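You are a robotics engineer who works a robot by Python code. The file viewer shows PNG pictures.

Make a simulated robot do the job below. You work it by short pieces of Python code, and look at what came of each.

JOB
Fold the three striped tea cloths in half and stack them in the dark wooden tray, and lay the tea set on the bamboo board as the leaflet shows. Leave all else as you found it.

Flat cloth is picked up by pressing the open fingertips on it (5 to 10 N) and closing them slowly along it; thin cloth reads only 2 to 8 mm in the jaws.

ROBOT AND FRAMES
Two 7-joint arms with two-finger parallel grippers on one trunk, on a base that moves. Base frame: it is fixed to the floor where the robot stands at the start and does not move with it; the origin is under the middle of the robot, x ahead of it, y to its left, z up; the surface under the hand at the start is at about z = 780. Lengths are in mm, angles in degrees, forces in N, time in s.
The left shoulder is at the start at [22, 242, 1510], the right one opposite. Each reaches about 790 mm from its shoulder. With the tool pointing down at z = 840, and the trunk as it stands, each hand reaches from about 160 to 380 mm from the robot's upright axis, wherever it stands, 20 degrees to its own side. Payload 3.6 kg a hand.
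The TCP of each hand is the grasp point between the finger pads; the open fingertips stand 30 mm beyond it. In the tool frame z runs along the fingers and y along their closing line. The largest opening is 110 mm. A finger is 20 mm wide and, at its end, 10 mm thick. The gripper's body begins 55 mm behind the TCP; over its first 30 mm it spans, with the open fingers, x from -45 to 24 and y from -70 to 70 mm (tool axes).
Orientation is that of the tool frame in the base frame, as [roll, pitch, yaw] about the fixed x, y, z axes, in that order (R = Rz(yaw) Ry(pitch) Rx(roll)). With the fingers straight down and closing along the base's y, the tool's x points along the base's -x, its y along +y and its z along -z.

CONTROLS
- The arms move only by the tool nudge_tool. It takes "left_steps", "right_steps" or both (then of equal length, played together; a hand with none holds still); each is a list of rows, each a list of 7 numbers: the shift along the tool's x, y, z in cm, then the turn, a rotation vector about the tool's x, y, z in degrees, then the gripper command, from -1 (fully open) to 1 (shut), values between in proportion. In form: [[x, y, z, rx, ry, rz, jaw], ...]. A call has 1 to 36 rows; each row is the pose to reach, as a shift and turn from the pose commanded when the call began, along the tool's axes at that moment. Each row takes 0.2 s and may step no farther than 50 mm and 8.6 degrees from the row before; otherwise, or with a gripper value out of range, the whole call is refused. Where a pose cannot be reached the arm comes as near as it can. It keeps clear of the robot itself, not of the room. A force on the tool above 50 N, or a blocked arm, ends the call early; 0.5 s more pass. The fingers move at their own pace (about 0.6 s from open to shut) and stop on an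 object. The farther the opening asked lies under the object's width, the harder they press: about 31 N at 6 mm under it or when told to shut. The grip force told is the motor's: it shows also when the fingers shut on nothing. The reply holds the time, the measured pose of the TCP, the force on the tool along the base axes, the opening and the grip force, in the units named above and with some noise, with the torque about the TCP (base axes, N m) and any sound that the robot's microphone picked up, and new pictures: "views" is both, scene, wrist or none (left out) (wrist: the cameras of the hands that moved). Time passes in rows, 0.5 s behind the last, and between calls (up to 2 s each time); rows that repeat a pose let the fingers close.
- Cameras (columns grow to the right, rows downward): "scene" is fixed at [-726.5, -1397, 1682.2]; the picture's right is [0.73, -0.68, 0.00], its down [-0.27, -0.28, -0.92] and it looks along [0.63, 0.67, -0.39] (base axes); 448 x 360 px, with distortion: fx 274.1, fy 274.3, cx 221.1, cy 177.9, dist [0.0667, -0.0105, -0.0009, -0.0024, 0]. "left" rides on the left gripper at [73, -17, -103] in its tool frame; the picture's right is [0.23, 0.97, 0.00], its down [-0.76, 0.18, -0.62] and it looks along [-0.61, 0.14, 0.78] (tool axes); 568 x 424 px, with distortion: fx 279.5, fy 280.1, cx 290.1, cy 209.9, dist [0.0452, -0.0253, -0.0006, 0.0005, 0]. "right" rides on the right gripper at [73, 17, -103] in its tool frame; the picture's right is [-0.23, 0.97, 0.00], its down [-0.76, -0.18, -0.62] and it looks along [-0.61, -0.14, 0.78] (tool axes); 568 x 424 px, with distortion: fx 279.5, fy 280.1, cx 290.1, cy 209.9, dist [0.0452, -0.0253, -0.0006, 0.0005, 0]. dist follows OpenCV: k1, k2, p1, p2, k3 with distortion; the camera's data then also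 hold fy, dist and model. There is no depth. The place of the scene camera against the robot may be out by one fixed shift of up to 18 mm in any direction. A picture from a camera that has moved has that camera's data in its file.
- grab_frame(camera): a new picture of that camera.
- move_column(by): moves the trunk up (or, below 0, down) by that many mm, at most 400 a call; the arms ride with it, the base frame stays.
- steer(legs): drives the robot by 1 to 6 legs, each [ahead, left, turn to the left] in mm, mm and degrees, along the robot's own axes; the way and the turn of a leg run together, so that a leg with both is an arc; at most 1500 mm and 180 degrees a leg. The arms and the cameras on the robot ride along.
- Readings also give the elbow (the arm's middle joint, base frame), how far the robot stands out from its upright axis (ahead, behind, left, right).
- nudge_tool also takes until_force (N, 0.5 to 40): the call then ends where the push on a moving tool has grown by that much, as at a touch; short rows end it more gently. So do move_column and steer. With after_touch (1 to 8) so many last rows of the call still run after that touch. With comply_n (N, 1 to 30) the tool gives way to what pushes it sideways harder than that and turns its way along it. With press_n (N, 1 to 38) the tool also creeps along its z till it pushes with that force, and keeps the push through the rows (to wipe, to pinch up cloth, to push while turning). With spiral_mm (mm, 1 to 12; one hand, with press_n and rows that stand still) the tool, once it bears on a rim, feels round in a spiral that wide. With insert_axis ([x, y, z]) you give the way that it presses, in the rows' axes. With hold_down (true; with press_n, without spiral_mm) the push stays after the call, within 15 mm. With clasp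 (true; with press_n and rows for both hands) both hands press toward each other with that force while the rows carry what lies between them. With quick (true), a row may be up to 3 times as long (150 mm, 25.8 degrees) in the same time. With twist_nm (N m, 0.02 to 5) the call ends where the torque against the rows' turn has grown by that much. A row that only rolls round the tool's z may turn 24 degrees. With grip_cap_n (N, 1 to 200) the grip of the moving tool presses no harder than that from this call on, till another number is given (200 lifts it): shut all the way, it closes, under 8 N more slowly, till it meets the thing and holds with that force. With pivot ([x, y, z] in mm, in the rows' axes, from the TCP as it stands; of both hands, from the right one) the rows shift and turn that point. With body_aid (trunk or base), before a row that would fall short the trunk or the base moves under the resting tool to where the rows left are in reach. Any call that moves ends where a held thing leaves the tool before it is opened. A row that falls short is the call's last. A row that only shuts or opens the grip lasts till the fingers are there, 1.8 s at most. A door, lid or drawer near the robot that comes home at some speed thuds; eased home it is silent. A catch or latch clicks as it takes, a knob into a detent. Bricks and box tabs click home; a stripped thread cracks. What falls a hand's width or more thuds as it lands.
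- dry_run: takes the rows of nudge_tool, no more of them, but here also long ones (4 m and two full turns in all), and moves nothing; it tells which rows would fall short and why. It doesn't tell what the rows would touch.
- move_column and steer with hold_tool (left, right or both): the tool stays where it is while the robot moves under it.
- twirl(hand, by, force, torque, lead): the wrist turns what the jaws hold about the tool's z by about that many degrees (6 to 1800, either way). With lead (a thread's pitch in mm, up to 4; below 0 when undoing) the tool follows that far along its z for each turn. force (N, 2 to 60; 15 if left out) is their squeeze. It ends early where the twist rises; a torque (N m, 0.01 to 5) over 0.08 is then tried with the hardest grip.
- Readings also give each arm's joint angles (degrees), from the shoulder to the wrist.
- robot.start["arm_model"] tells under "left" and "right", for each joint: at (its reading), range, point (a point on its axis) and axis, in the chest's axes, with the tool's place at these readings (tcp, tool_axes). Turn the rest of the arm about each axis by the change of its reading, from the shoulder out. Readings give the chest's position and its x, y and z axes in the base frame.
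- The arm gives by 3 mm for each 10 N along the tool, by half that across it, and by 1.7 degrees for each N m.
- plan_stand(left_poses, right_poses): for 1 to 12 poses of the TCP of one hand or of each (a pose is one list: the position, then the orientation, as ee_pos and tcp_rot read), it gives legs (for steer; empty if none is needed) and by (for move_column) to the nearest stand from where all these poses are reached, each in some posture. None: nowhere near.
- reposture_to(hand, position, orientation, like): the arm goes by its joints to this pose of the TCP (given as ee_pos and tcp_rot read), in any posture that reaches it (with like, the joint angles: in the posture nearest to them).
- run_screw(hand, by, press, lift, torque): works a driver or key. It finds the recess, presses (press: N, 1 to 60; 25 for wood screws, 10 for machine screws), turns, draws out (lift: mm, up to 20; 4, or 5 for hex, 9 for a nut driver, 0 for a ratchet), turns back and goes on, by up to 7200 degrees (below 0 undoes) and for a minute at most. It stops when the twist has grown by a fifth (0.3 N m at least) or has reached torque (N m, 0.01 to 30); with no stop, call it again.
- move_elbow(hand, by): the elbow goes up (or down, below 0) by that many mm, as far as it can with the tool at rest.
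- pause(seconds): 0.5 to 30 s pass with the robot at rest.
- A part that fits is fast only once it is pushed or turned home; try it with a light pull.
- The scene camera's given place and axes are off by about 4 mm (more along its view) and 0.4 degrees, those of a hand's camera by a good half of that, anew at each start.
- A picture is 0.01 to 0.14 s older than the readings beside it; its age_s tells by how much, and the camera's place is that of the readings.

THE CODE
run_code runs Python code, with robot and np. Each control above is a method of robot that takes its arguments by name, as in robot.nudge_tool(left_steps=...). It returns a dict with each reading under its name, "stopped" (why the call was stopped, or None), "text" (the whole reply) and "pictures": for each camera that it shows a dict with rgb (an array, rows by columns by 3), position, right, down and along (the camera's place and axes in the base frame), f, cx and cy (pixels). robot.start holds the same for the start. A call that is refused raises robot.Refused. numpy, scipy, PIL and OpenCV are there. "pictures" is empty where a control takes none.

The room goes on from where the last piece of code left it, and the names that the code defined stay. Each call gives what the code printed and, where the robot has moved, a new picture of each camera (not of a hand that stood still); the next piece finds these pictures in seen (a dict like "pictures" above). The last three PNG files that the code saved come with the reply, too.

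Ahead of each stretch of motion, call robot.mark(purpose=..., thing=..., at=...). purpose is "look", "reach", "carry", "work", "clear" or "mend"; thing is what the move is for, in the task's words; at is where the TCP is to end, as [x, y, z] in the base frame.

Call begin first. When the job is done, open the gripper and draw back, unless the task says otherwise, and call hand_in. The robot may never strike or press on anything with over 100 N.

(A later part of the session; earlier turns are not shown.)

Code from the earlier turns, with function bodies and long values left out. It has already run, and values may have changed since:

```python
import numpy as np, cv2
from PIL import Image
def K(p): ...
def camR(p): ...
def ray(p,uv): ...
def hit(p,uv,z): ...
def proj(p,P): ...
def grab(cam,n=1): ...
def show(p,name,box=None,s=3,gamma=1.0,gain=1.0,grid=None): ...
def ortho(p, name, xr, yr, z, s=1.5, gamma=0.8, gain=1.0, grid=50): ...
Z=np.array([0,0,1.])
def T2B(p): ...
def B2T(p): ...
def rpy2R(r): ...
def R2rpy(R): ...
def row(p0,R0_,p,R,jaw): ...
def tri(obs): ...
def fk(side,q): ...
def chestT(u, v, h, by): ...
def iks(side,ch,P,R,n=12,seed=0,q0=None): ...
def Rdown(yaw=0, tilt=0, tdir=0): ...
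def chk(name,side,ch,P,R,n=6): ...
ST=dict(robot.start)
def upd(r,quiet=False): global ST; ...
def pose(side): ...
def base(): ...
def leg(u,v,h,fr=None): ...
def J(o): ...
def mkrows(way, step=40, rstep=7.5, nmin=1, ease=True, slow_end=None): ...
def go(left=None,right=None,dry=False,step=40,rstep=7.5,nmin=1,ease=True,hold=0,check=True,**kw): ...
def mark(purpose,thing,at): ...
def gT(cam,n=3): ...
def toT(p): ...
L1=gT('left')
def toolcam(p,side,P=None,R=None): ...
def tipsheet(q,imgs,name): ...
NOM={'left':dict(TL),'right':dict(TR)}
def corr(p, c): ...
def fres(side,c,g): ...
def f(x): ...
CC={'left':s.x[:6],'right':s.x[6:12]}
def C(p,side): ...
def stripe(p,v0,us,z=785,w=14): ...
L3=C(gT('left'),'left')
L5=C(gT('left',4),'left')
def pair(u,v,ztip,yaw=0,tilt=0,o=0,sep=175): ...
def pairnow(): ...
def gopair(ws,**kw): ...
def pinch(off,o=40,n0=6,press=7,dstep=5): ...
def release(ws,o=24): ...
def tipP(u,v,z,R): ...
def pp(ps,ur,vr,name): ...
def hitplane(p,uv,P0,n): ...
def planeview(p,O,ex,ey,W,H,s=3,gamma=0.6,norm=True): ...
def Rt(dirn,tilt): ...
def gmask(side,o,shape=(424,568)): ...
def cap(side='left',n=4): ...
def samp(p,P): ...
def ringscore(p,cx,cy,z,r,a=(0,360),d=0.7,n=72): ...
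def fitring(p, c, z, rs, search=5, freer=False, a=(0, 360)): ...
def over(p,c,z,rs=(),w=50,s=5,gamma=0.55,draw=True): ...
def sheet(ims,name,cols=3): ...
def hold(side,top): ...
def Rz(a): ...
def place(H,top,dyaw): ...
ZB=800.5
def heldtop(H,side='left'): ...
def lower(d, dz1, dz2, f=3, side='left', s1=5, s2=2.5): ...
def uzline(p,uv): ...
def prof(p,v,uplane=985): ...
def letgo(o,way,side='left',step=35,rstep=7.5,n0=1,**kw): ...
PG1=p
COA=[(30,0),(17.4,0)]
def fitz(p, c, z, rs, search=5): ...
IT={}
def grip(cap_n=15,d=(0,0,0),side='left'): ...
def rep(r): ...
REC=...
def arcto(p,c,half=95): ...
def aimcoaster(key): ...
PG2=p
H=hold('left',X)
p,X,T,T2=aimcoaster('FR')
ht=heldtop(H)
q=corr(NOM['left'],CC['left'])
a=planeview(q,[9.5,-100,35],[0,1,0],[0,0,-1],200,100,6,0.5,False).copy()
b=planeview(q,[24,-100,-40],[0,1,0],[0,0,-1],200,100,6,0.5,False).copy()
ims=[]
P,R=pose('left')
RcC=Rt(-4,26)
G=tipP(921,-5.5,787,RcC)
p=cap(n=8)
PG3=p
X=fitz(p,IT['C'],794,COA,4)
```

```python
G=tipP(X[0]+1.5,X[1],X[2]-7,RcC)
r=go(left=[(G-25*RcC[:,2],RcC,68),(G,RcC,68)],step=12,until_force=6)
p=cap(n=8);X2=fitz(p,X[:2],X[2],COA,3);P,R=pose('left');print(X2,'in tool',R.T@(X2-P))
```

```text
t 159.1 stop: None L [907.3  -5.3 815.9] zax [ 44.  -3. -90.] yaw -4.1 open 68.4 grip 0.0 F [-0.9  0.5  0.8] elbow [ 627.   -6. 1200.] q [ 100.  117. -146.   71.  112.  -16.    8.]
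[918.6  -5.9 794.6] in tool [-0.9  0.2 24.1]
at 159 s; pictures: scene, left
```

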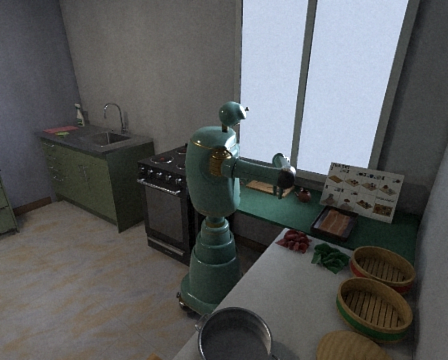

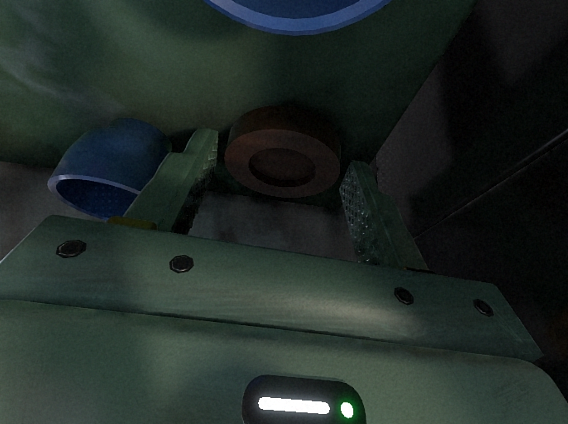

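```python
r=grip(15,(0,0,0.8));rep(r)
p=cap(n=8);X=fitz(p,X2[:2],X2[2],COA,3);H=hold('left',X);print('held',X,H['off'])
assert 57<ST['left_opening']<60 and 19<H['off'][2]<26
mark('carry','coaster',[757,-436,832])
REC['FL']=np.array([768.2,-438.6])
P,R=pose('left')
P1,R1_=place(H,[*REC['FL'],ZB+14+17],-8)
r=go(left=[(P+[-9,0,22],R,0),(P+[-34,-2,72],R,0),([815,-200,905],Rz(-4)@R,0),(P1+[0,18,30],R1_,0),(P1,R1_,0)],step=32)
p,X,T,T2=aimcoaster('FL')
```

```text
t 160.1 stop: None L [907.6  -5.4 815.5] zax [ 44.  -3. -90.] yaw -4.1 open 58.3 grip 14.5 F [-1.3  0.7  1.6] elbow [ 628.   -8. 1199.] q [ 101.  117. -147.   71.  112.  -17.    8.]
held [918.4  -5.5 794.5] [-0.5  0.7 23.6]
t 164.6 stop: None L [ 756.8 -436.7  851.4] zax [ 43.  -9. -90.] yaw -12.0 open 58.3 grip 13.5 F [-0.9  0.7  0.4] elbow [ 749. -201. 1197.] q [  85.   74. -122.  120.   56.  -76.  139.]
held pred [ 767.6 -438.2  830.4] seen [ 767.9 -438.4  829.8] | recess free z [ 768.1 -438.1  799.8] fixed z [ 767.7 -438.1]
at 165 s; pictures: scene, left, a.png
```

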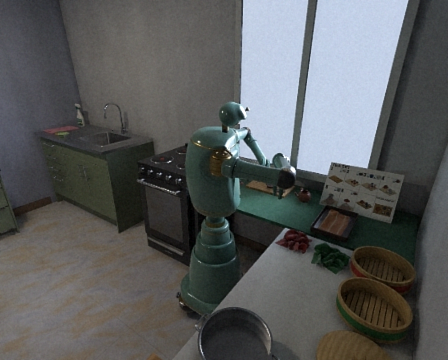

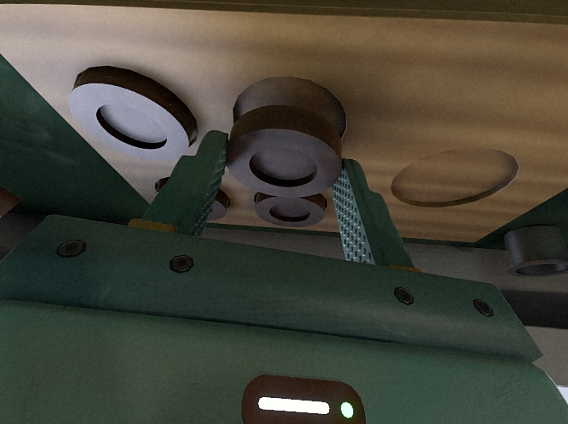

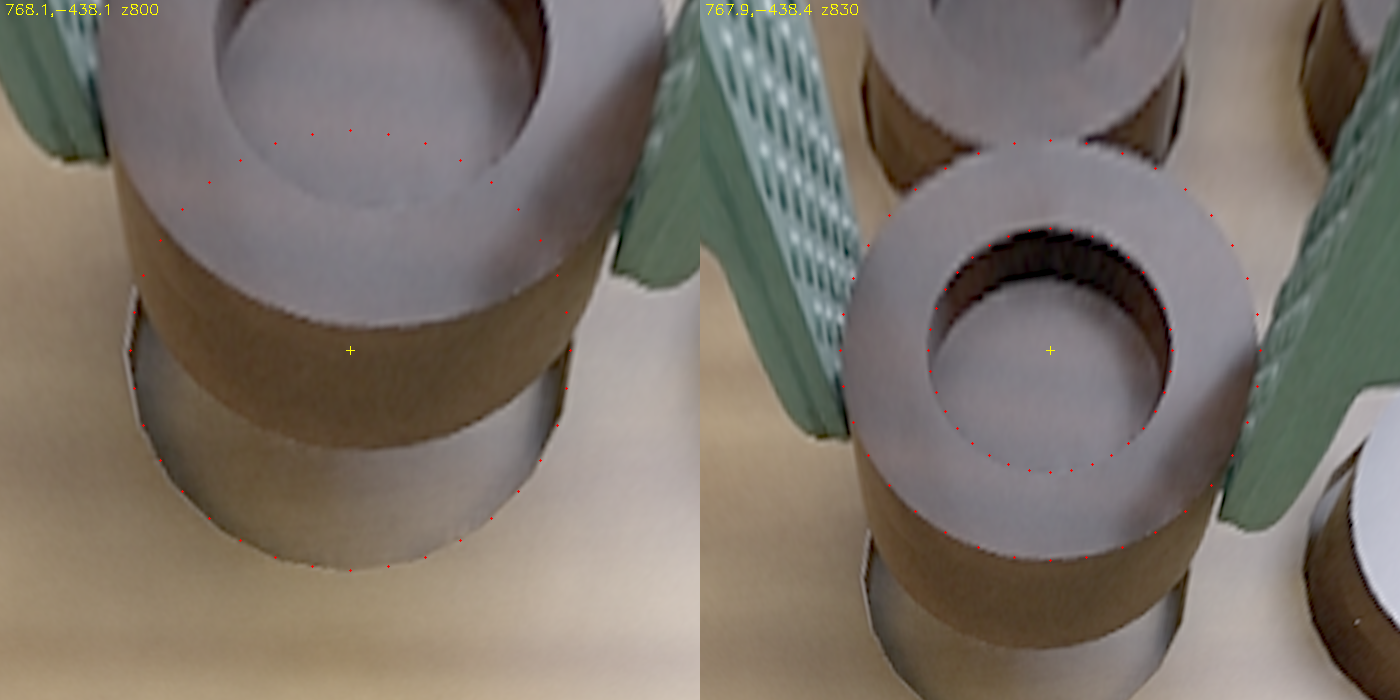

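```python
r=lower((T[:2]+T2)/2-X[:2],10,X[2]-807.5,s1=5)
print('top now',heldtop(H))
p=cap(n=4);ht=heldtop(H);X=fitz(p,ht[:2],ht[2],COA,3);print(X)
sheet([over(p,X,ZB,[(31.5,0)],w=55,s=7)],'a.png')
for z in (822,826,830):
    print(z,'blue2',fitring(PG1,(927.6+(826-z)*.75,-84.8+(826-z)*.42),z,[(25,0),(22.5,0)],4,True),fitring(PG3,(927.6+(826-z)*1.4,-84.8-(826-z)*.7),z,[(25,0),(22.5,0)],8,True))
def side(p,c,z0=775,w=45,h=70,s=7,gamma=0.5):
    d=np.array([c[0],c[1],0])-p['position'];d[2]=0;d/=np.linalg.norm(d);ex=np.cross(d,Z)
    a=planeview(p,np.array([c[0],c[1],z0])-w*ex,ex,Z,2*w,h,s,gamma,False).copy()
    for y in range(-w//5*5,w+1,5):
        for z in range(int(z0),int(z0+h)+1,5): cv2.circle(a,(int((y+w)*s),int((z0+h-z)*s)),1 if (y%10 or z%10) else 2,(255,255,0),-1)
    for z in range(int(z0+9)//10*10,int(z0+h),10): cv2.putText(a,str(z),(2,int((z0+h-z)*s)+4),0,.4,(255,255,0),1)
    return a
sheet([side(PG3,(927.6,-84.8)),side(L3,(702,-100)),side(p,(921.7,-189.3)),side(PG3,(921.7,-189.3))],'b.png',2)
```

```text
t 166.7 stop: stopped in row 7 (left hand): the force  L [ 757.3 -436.1  832.9] zax [ 43.  -9. -90.] yaw -12.1 open 58.3 grip 13.3 F [-0.9  0.7 -0.1] elbow [ 749. -209. 1189.] q [  82.   72. -122.  117.   53.  -74.  140.]
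top now [ 768.  -437.6  811.9]
[ 768.2 -437.7  811. ]
822 blue2 [930.8 -83.5   0.2] [930.5 -85.4   0.2]
826 blue2 [928.  -85.1  -0.1] [925.  -82.2  -0.3]
830 blue2 [925.4 -86.8  -0.2] [919.1 -79.3  -1.2]
at 167 s; pictures: scene, left, a.png, b.png
```

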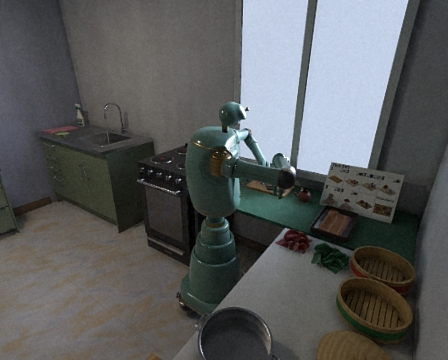

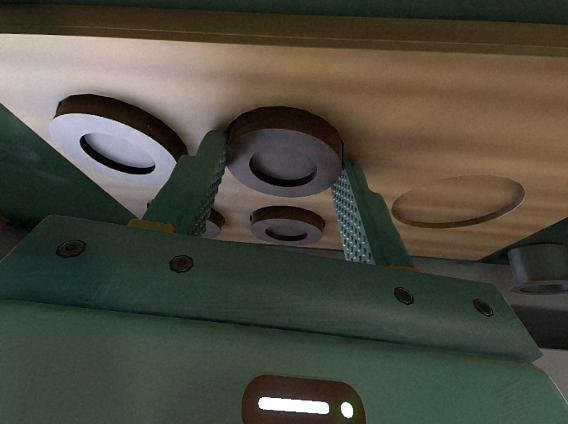

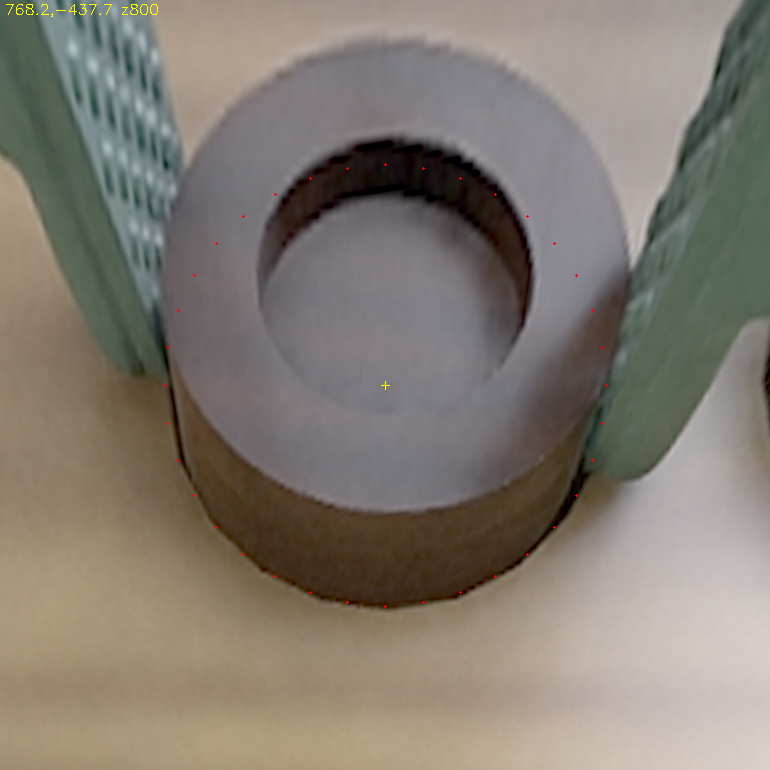

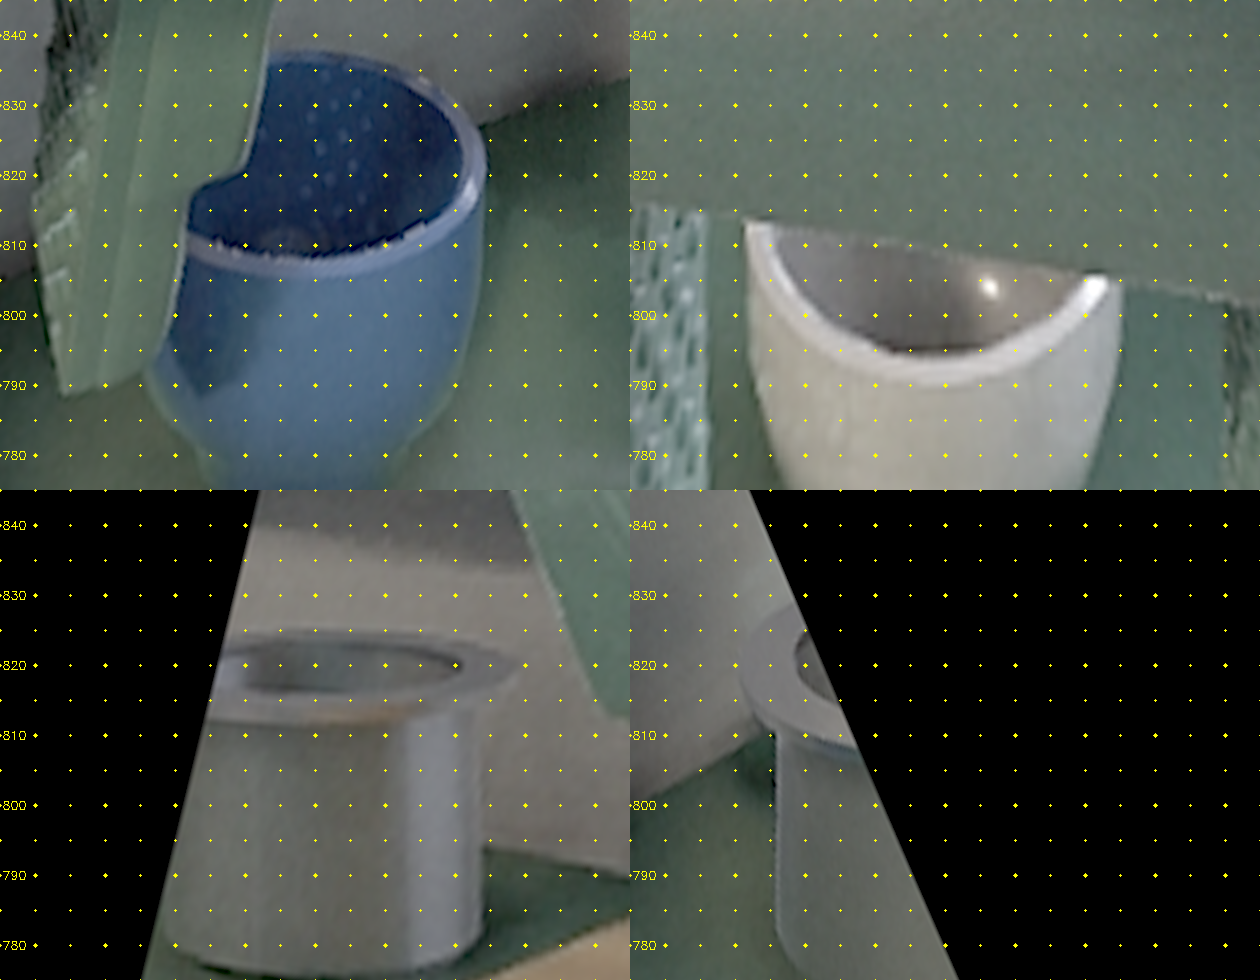

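```python
CUP=[(25.1,0),(22.6,0)]
mark('reach','white cup',[835,-198,836])
P,R=pose('left')
r=letgo(68,[(P+[-4,0,35],R,68),([800,-330,905],Rt(-5,10),66),([832,-200,892],Rdown(0),64)],step=35)
p=cap(n=8);PG4=p;X=fitz(p,(835,-198),823,CUP,5);print(X,fitring(p,(835,-198),823,[(25,0)],5,True))
sheet([over(p,X,X[2],CUP,w=45,s=8)],'a.png')
```

```text
t 169.5 stop: None L [ 832.5 -199.9  891.2] zax [  -0.   -1. -100.] yaw -0.1 open 65.3 grip 0.1 F [-0.8  0.3  0. ] elbow [ 650.  -23. 1224.] q [  94.  113. -117.  102.  104.  -71.   70.]
[ 832.1 -198.6  826.5] [ 833.5 -198.3    0.8]
at 170 s; pictures: scene, left, a.png
```

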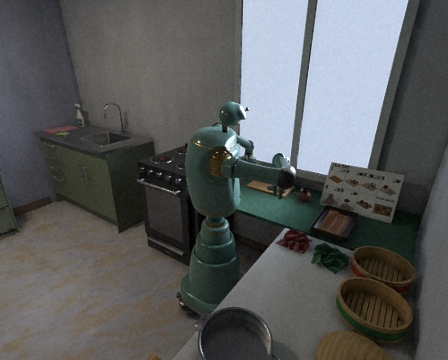

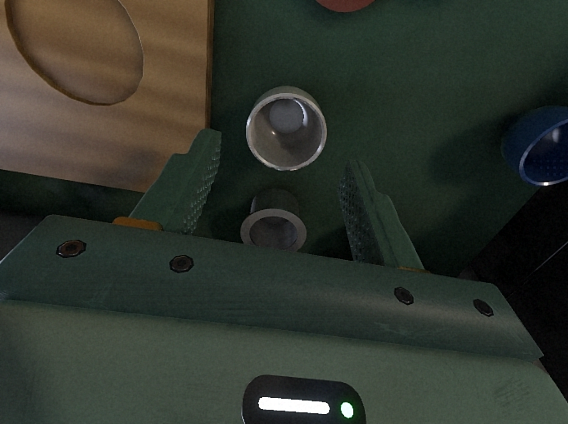

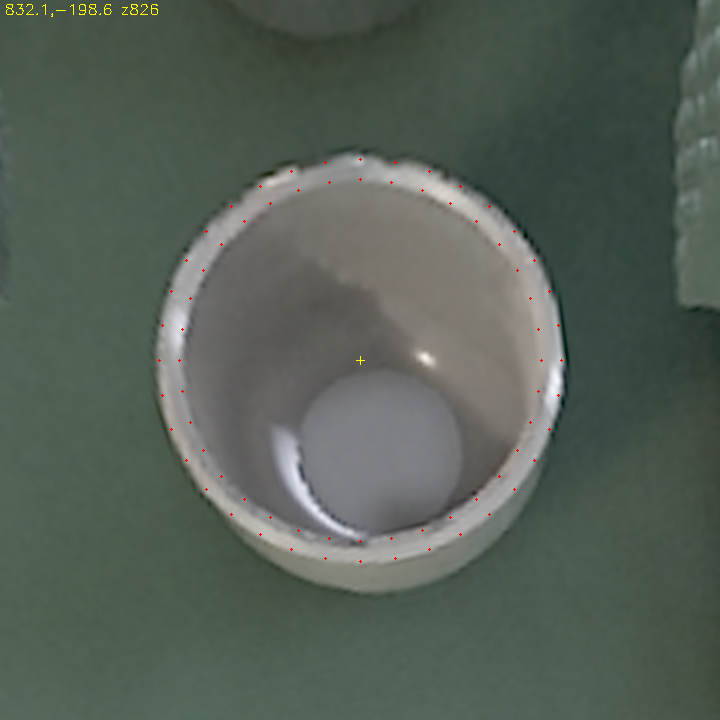

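```python
r=go(left=[([833,-198.4,860],Rdown(0),63),([833,-198.4,836],Rdown(0),63)],step=20)
p=cap(n=6);np.set_printoptions(precision=2)
for z in (820,823,826): print(z,fitring(PG4,(833,-198),z,[(25.5,0)],4,True),fitring(p,(833,-198),z,[(25.5,0)],4,True))
np.set_printoptions(precision=1)
x=fitring(p,(833,-198),823,[(25.5,0)],4,True)
sheet([over(p,x,823,[(25.5+x[2],0)],w=45,s=8)],'a.png')
```

```text
t 170.7 stop: None L [ 833.1 -198.9  835.1] zax [   0.    1. -100.] yaw -0.0 open 62.2 grip 0.1 F [-0.3  0.8  0.2] elbow [ 678.  -50. 1219.] q [  93.  106. -128.   96.  101.  -57.   67.]
820 [ 834.79 -198.05    0.8 ] [ 835.22 -198.48    0.05]
823 [ 833.51 -198.3     0.34] [ 832.39 -198.67    0.12]
826 [ 832.2  -198.55   -0.12] [ 830.51 -199.05   -0.56]
at 171 s; pictures: scene, left, a.png
```

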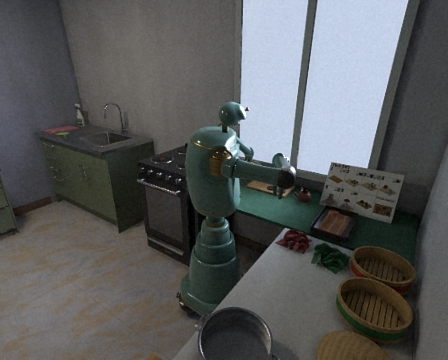

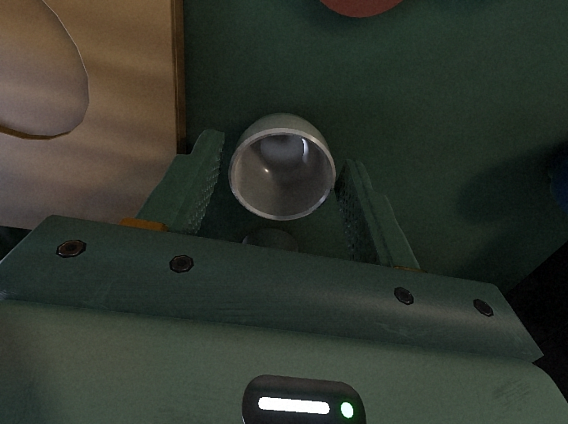

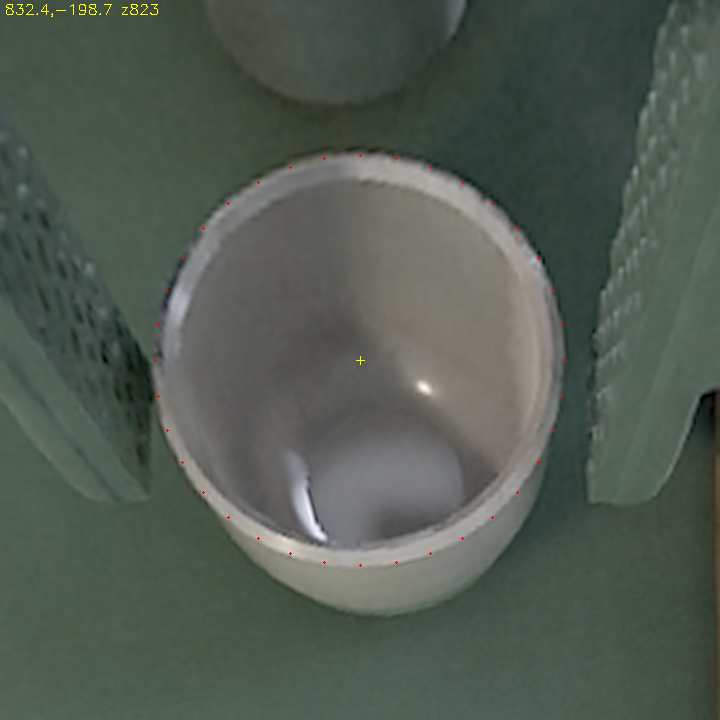

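```python
CUP=[(25.4,0),(22.8,0)]
r=grip(10);rep(r)
p=cap(n=6);x=fitring(p,(833.3,-198.6),822,CUP,3,True);H=hold('left',[x[0],x[1],822]);print('held',x,H['off'])
assert 47<ST['left_opening']<53
COP={'BR':np.array([863.7,-522.2]),'BL':np.array([862.8,-437.2]),'FL':np.array([768.1,-437.8]),'FR':np.array([768.9,-523.3])}
ZC=810.5
mark('carry','white cup',[863,-522,860])
P,R=pose('left')
P1,R1_=place(H,[*COP['BR'],ZC+42+18],0)
r=go(left=[(P+[0,0,45],R,0),([842,-300,905],R,0),(P1+[-2,22,18],R1_,0),(P1,R1_,0)],step=30)
def aimcup(key):
    p=cap(n=6);ht=heldtop(H);x=fitring(p,ht[:2],ht[2],CUP,3,True)
    c=COP[key];arc=arcto(p,c,80)
    T=fitring(p,c,ZC,[(30,0,arc)],4);T2=fitring(p,c,ZB,[(31.4,0,arcto(p,c,75))],3)
    print('held pred',ht,'seen',x,'| coaster top',T,'recess rim',T2,'known',c)
    sheet([over(p,T,ZC,COA,w=50,s=7),over(p,x,ht[2],CUP,w=50,s=7)],'a.png')
    return p,np.r_[x[:2],ht[2]],T,T2
p,X,T,T2=aimcup('BR')
```

```text
t 172.0 stop: None L [ 833.6 -199.1  835.5] zax [   0.    0. -100.] yaw -0.0 open 50.6 grip 8.7 F [0.  0.6 0.3] elbow [ 677.  -49. 1219.] q [  93.  106. -128.   96.  101.  -56.   67.]
held [ 833.8 -198.5    0.5] [-0.2  0.5 13.5]
t 175.5 stop: None L [ 862.7 -522.1  883.6] zax [   0.    0. -100.] yaw -0.0 open 50.6 grip 8.0 F [-0.1  0.5  0.2] elbow [ 753. -284. 1198.] q [  88.   60. -109.   72.  116.  -76.   93.]
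held pred [ 862.9 -521.6  870.1] seen [ 863.1 -521.5    0.5] | coaster top [ 859.6 -524.8] recess rim [ 863.2 -524.4] known [ 863.7 -522.2]
at 175 s; pictures: scene, left, a.png
```

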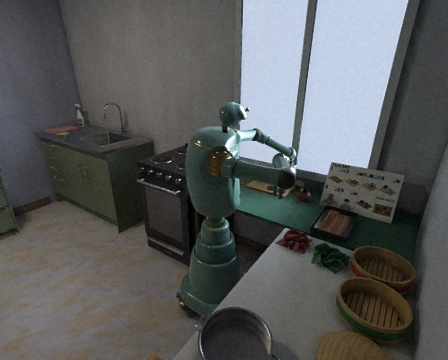

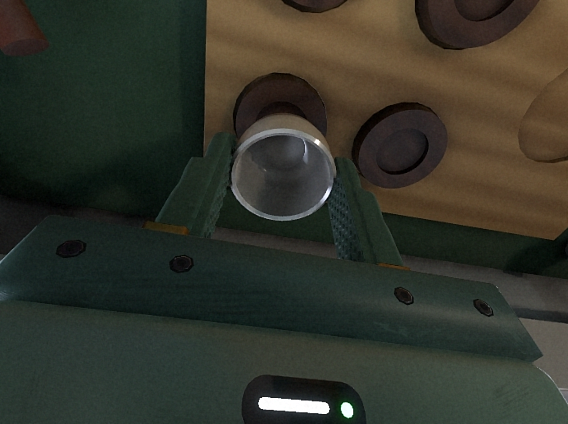

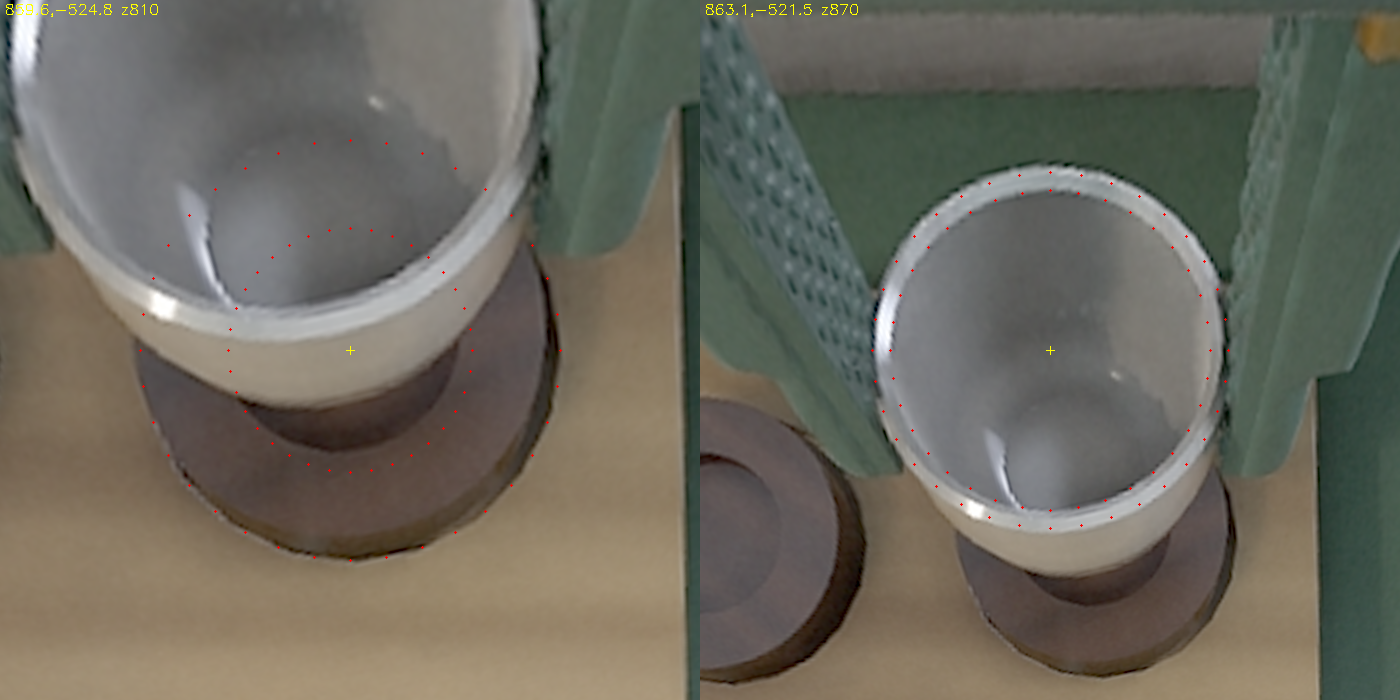

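```python
def aimcup(key):
    p=cap(n=6);ht=heldtop(H);x=fitring(p,ht[:2],ht[2],CUP,3,True)
    c=COP[key]
    T=fitring(p,c,ZC,[(29.8,0,arcto(p,c,70)),(17.3,0,arcto(p,c,45)),(17.3,0,arcto(p,c,45)),(31.3,ZB-ZC,arcto(p,c,70))],3)
    print('held pred',ht,'seen',x,'| coaster',T,'known',c)
    sheet([over(p,T,ZC,COA,w=50,s=7),over(p,x,ht[2],CUP,w=50,s=7)],'a.png')
    return p,np.r_[x[:2],ht[2]],T
p,X,T=aimcup('BR')
assert np.linalg.norm(T-COP['BR'])<2.5
r=lower(T-X[:2],12,X[2]-844,f=2.5,s1=6)
print('rim now',heldtop(H))
```

```text
held pred [ 862.9 -521.6  870.1] seen [ 864.6 -521.5   -0.7] | coaster [ 862.6 -523.5] known [ 863.7 -522.2]
t 177.8 stop: stopped in row 8 (left hand): the force  L [ 861.6 -524.7  861. ] zax [   0.    0. -100.] yaw 0.1 open 50.6 grip 8.6 F [-0.4  0.2 -0.3] elbow [ 751. -293. 1187.] q [  85.   58. -109.   69.  115.  -73.   91.]
rim now [ 861.8 -524.1  847.5]
at 178 s; pictures: scene, left, a.png
```

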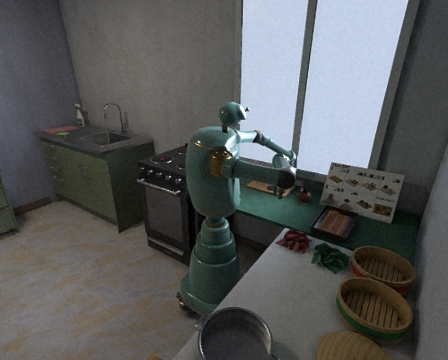

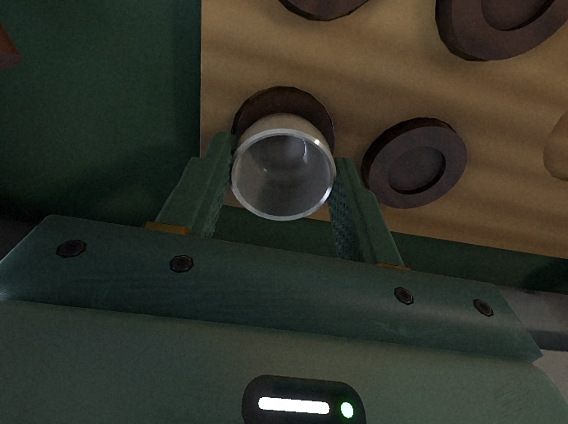

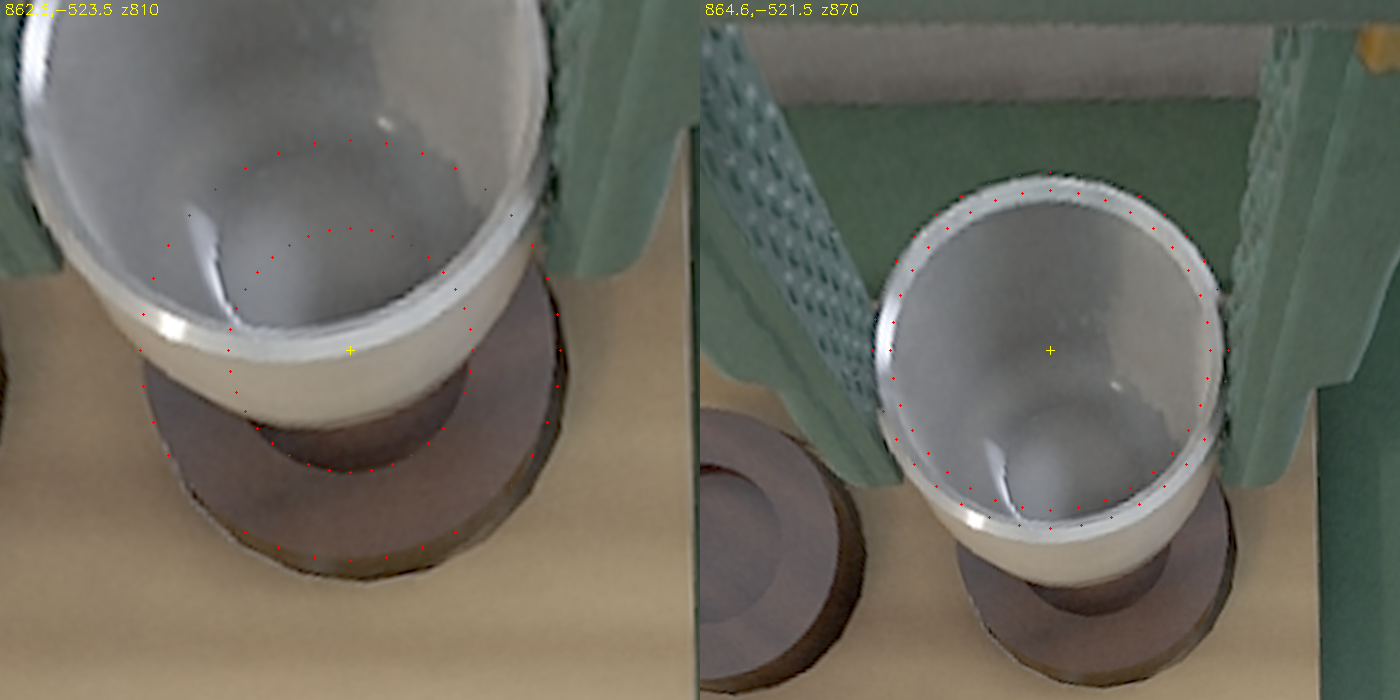

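```python
mark('reach','blue cup',[921,-84,838])
P,R=pose('left')
Rb2=Rt(0,31);G=tipP(936,-84.5,812,Rb2)
r=letgo(61,[(P+[0,0,36],R,63),([850,-350,915],Rt(0,12),64),([866,-125,905],Rt(0,28),64),(G-52*Rb2[:,2],Rb2,64)],step=38)
p=cap(n=8);PG5=p
np.set_printoptions(precision=2)
for z in (820,823,826): print(z,fitring(p,(930+(823-z)*1.3,-84.5),z,CUP,4,True))
np.set_printoptions(precision=1)
x=fitring(p,(930,-84.5),823,CUP,4)
sheet([over(p,x,823,CUP,w=50,s=8,gamma=.45)],'a.png')
```

```text
t 181.9 stop: None L [894.1 -84.1 883.6] zax [ 51.   0. -86.] yaw -0.2 open 63.6 grip 0.0 F [-1.2  1.4  0.7] elbow [ 588.   20. 1219.] q [  95.  127. -126.   99.   61.  -37.   68.]
820 [932.95 -83.05   1.08]
823 [928.9  -83.38   0.42]
826 [924.87 -83.72  -0.25]
at 182 s; pictures: scene, left, a.png
```

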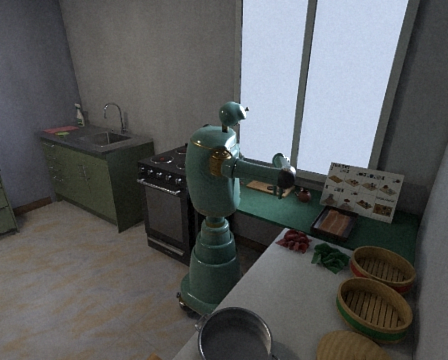

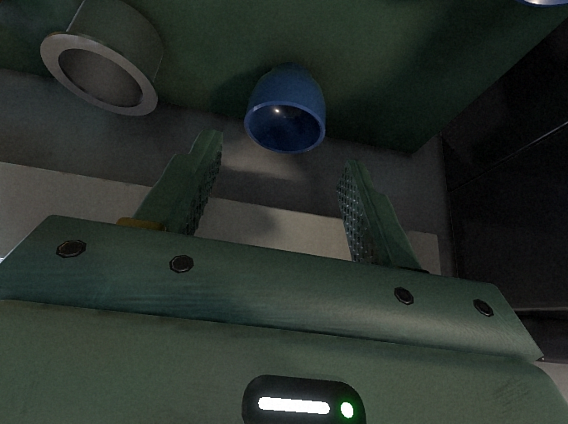

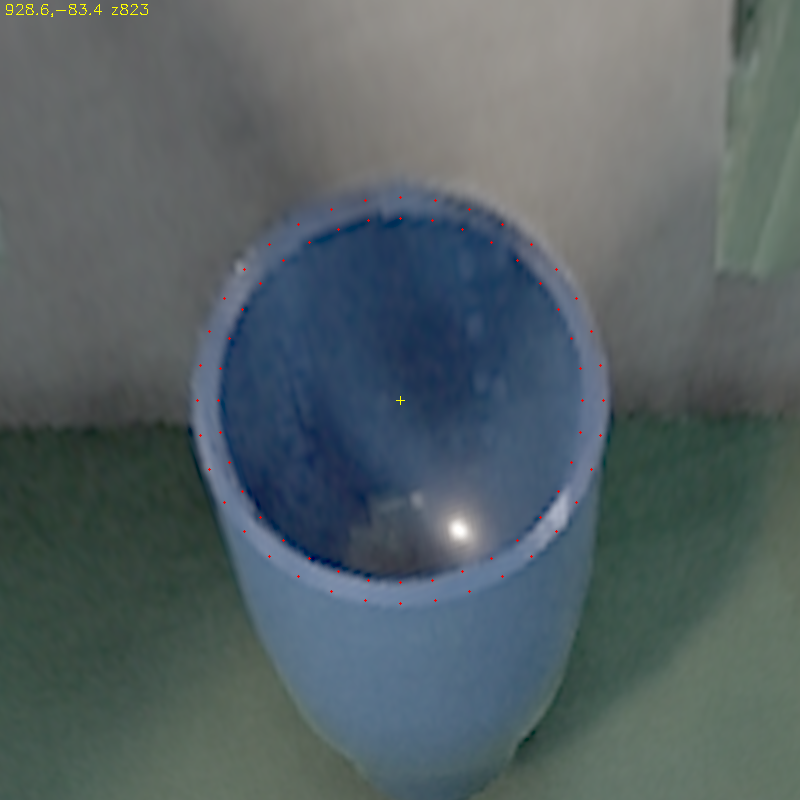

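```python
G=tipP(933.5,-83.4,810.5,Rb2)
r=go(left=[(G-22*Rb2[:,2],Rb2,63),(G,Rb2,63)],step=12,until_force=5)
p=cap(n=8);np.set_printoptions(precision=2)
for z in (821,823,825): print(z,fitring(PG5,(928.5+(823-z)*1.3,-83.4),z,CUP,3,True),fitring(p,(928.5+(823-z)*2,-83.4),z,CUP,3,True))
np.set_printoptions(precision=1)
x=fitring(p,(928.5,-83.4),823,CUP,4)
sheet([over(p,x,823,CUP,w=50,s=8,gamma=.45)],'a.png')
```

```text
t 184.5 stop: None L [917.9 -83.6 836.3] zax [ 52.  -0. -86.] yaw 0.1 open 63.6 grip 0.1 F [-1.2  1.1  0.6] elbow [ 618.   -1. 1192.] q [ 105.  120. -139.   87.   58.  -29.   68.]
821 [933.26 -82.95  -0.23] [930.45 -83.75   0.66]
823 [928.9  -83.38   0.42] [926.55 -84.19  -0.11]
825 [926.21 -83.6   -0.02] [922.64 -84.6   -0.91]
at 184 s; pictures: scene, left, a.png
```

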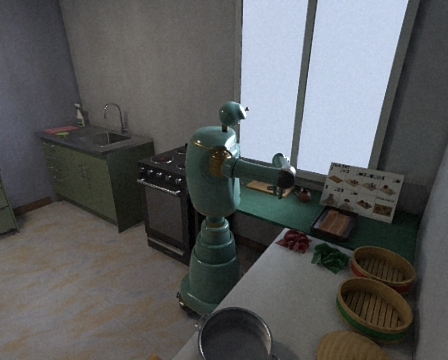

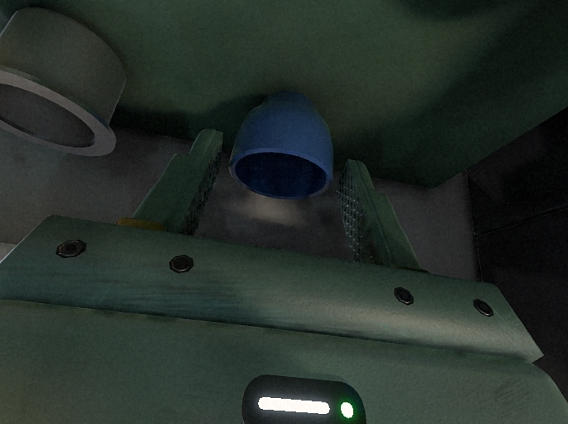

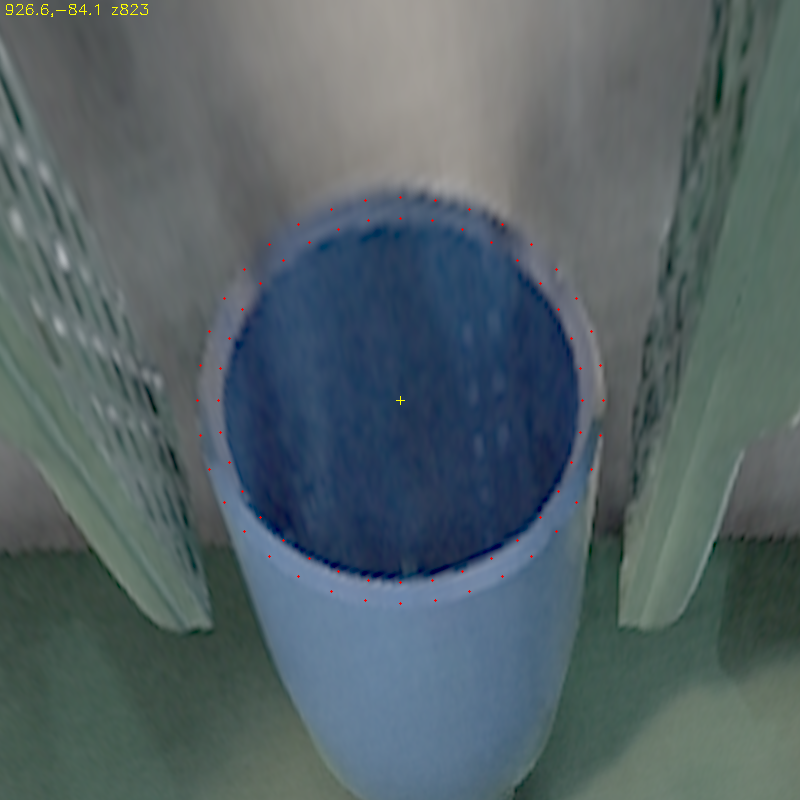

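```python
r=grip(10);rep(r)
p=cap(n=8);x=fitring(p,(928,-83.9),822.3,CUP,2,True);H=hold('left',[x[0],x[1],822.3]);print('held',x,H['off'])
assert 47<ST['left_opening']<53
mark('carry','blue cup',[853,-437,862])
P,R=pose('left')
P1,R1_=place(H,[*COP['BL'],ZC+42+9],-8)
r=go(left=[(P+[-10,0,16],R,0),(P+[-42,-3,58],R,0),([858,-230,905],Rz(-4)@R,0),(P1+[0,22,22],R1_,0),(P1,R1_,0)],step=28)
p,X,T=aimcup('BL')
sheet([side(p,T,790,45,90,8)],'b.png')
```

```text
t 185.9 stop: None L [917.7 -83.7 836.1] zax [ 52.  -0. -86.] yaw 0.1 open 49.9 grip 8.1 F [-1.3  1.   0.6] elbow [ 619.   -2. 1192.] q [ 105.  120. -139.   87.   58.  -29.   68.]
held [928.9 -83.2   0.3] [-2.4  0.6 17.6]
t 189.9 stop: None L [ 851.7 -436.2  873.9] zax [ 51.  -7. -86.] yaw -8.0 open 49.9 grip 8.0 F [-1.3  1.   0.2] elbow [ 747. -189. 1208.] q [  90.   77. -122.  107.   58.  -70.  127.]
held pred [ 862.8 -437.1  860.1] seen [ 862.6 -437.     0.1] | coaster [ 862.  -438.6] known [ 862.8 -437.2]
at 190 s; pictures: scene, left, a.png, b.png
```

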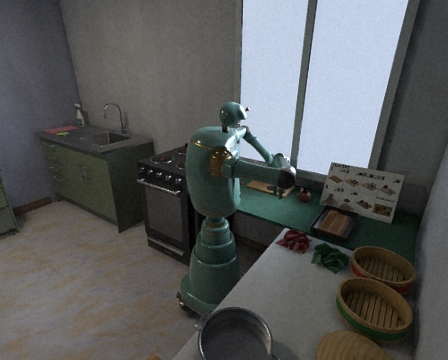

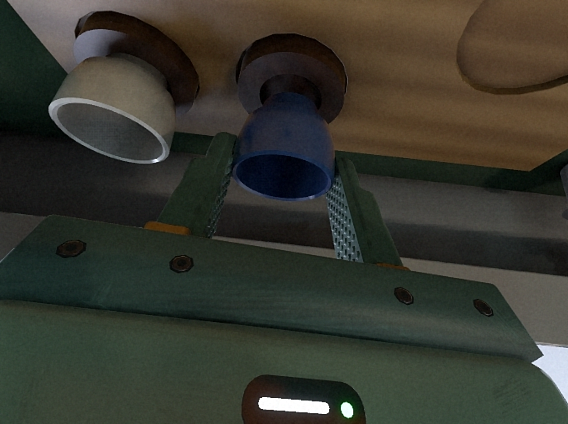

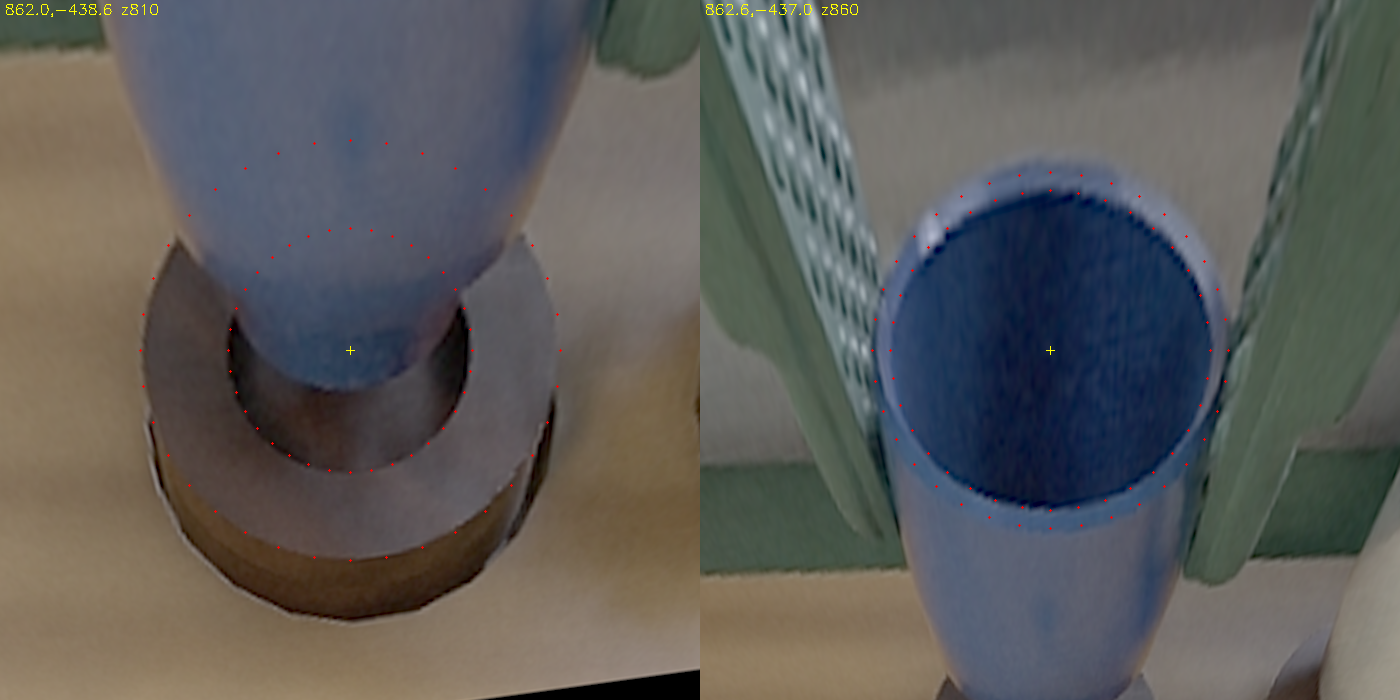

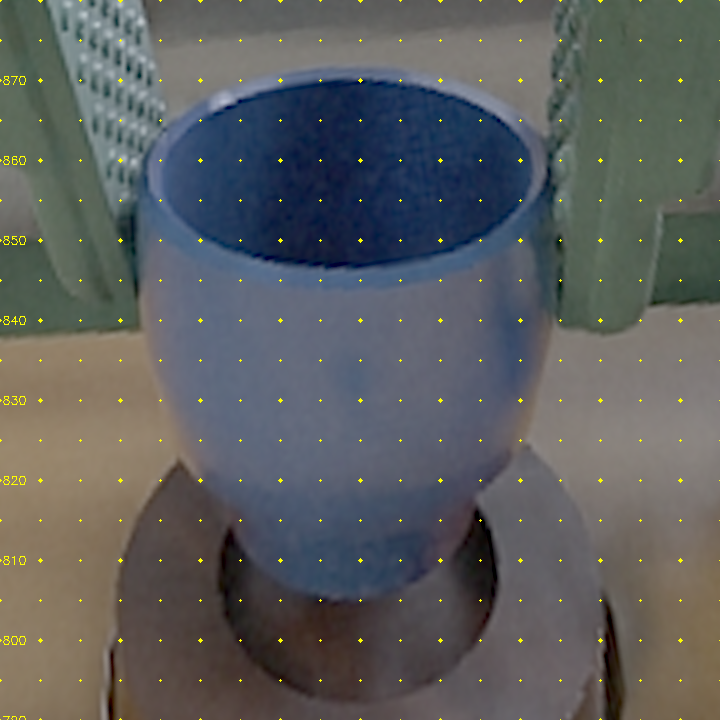

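```python
r=lower(np.array([-1.1,-1.3]),5,X[2]-844,f=2.5,s1=2.5)
print('rim now',heldtop(H))
p=cap(n=6);sheet([side(p,T,780,45,90,8)],'b.png')
```

```text
t 191.9 stop: stopped in row 7 (left hand): the force  L [ 851.3 -437.6  861.1] zax [ 51.  -7. -86.] yaw -8.0 open 49.9 grip 7.7 F [-1.1  1.3  2.2] elbow [ 749. -197. 1204.] q [  88.   76. -122.  106.   56.  -68.  128.]
rim now [ 862.4 -438.6  847.3]
at 192 s; pictures: scene, left, b.png
```

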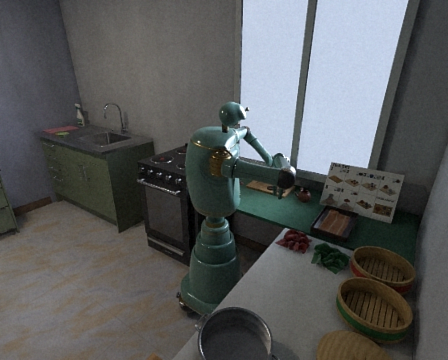

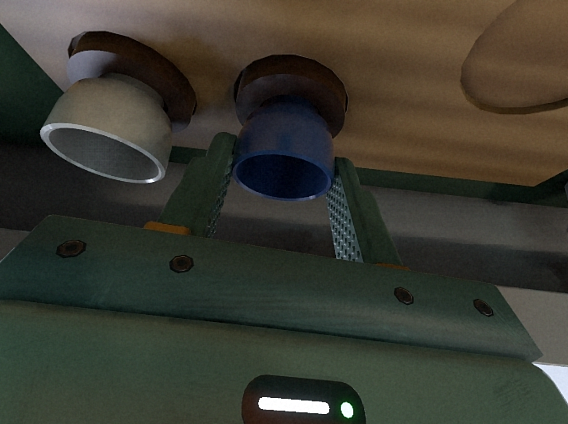

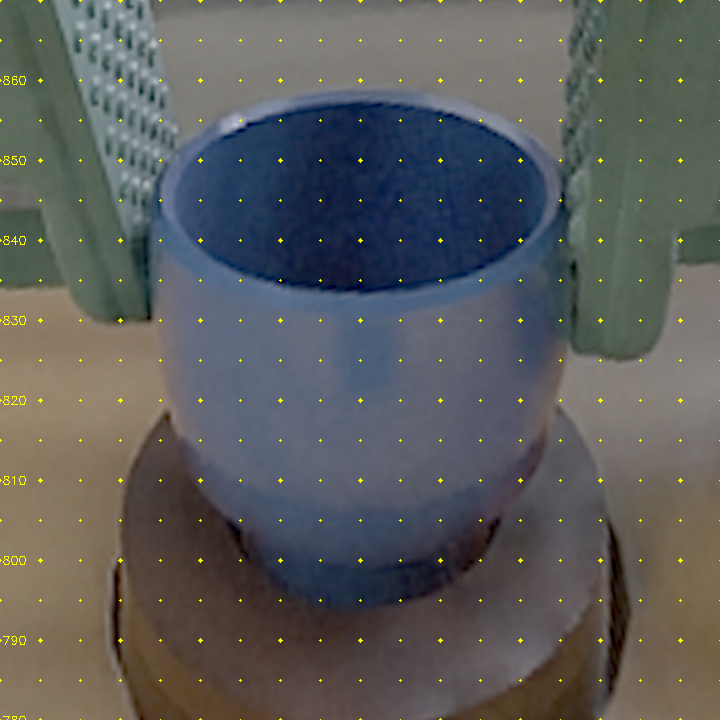

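```python
mark('reach','blue cup',[805,-14,836])
P,R=pose('left')
r=letgo(61,[(P-38*R[:,2]+[0,0,6],R,63),([812,-280,918],Rt(0,14),64),([804,-40,905],Rdown(8),64),([804,-15,880],Rdown(10),64)],step=38)
p=cap(n=8);PG6=p;x=fitring(p,(806,-14),822,CUP,5,True);print(x)
sheet([over(p,x,822,CUP,w=50,s=8,gamma=.45)],'a.png')
```

```text
t 195.8 stop: None L [803.2 -14.1 879.8] zax [  -0.   -0. -100.] yaw 9.8 open 63.8 grip 0.0 F [-0.7  0.9  0.4] elbow [ 554.   34. 1210.] q [  99.  134. -121.   90.  108.  -72.   47.]
[805.4 -15.1   0.2]
at 196 s; pictures: scene, left, a.png
```

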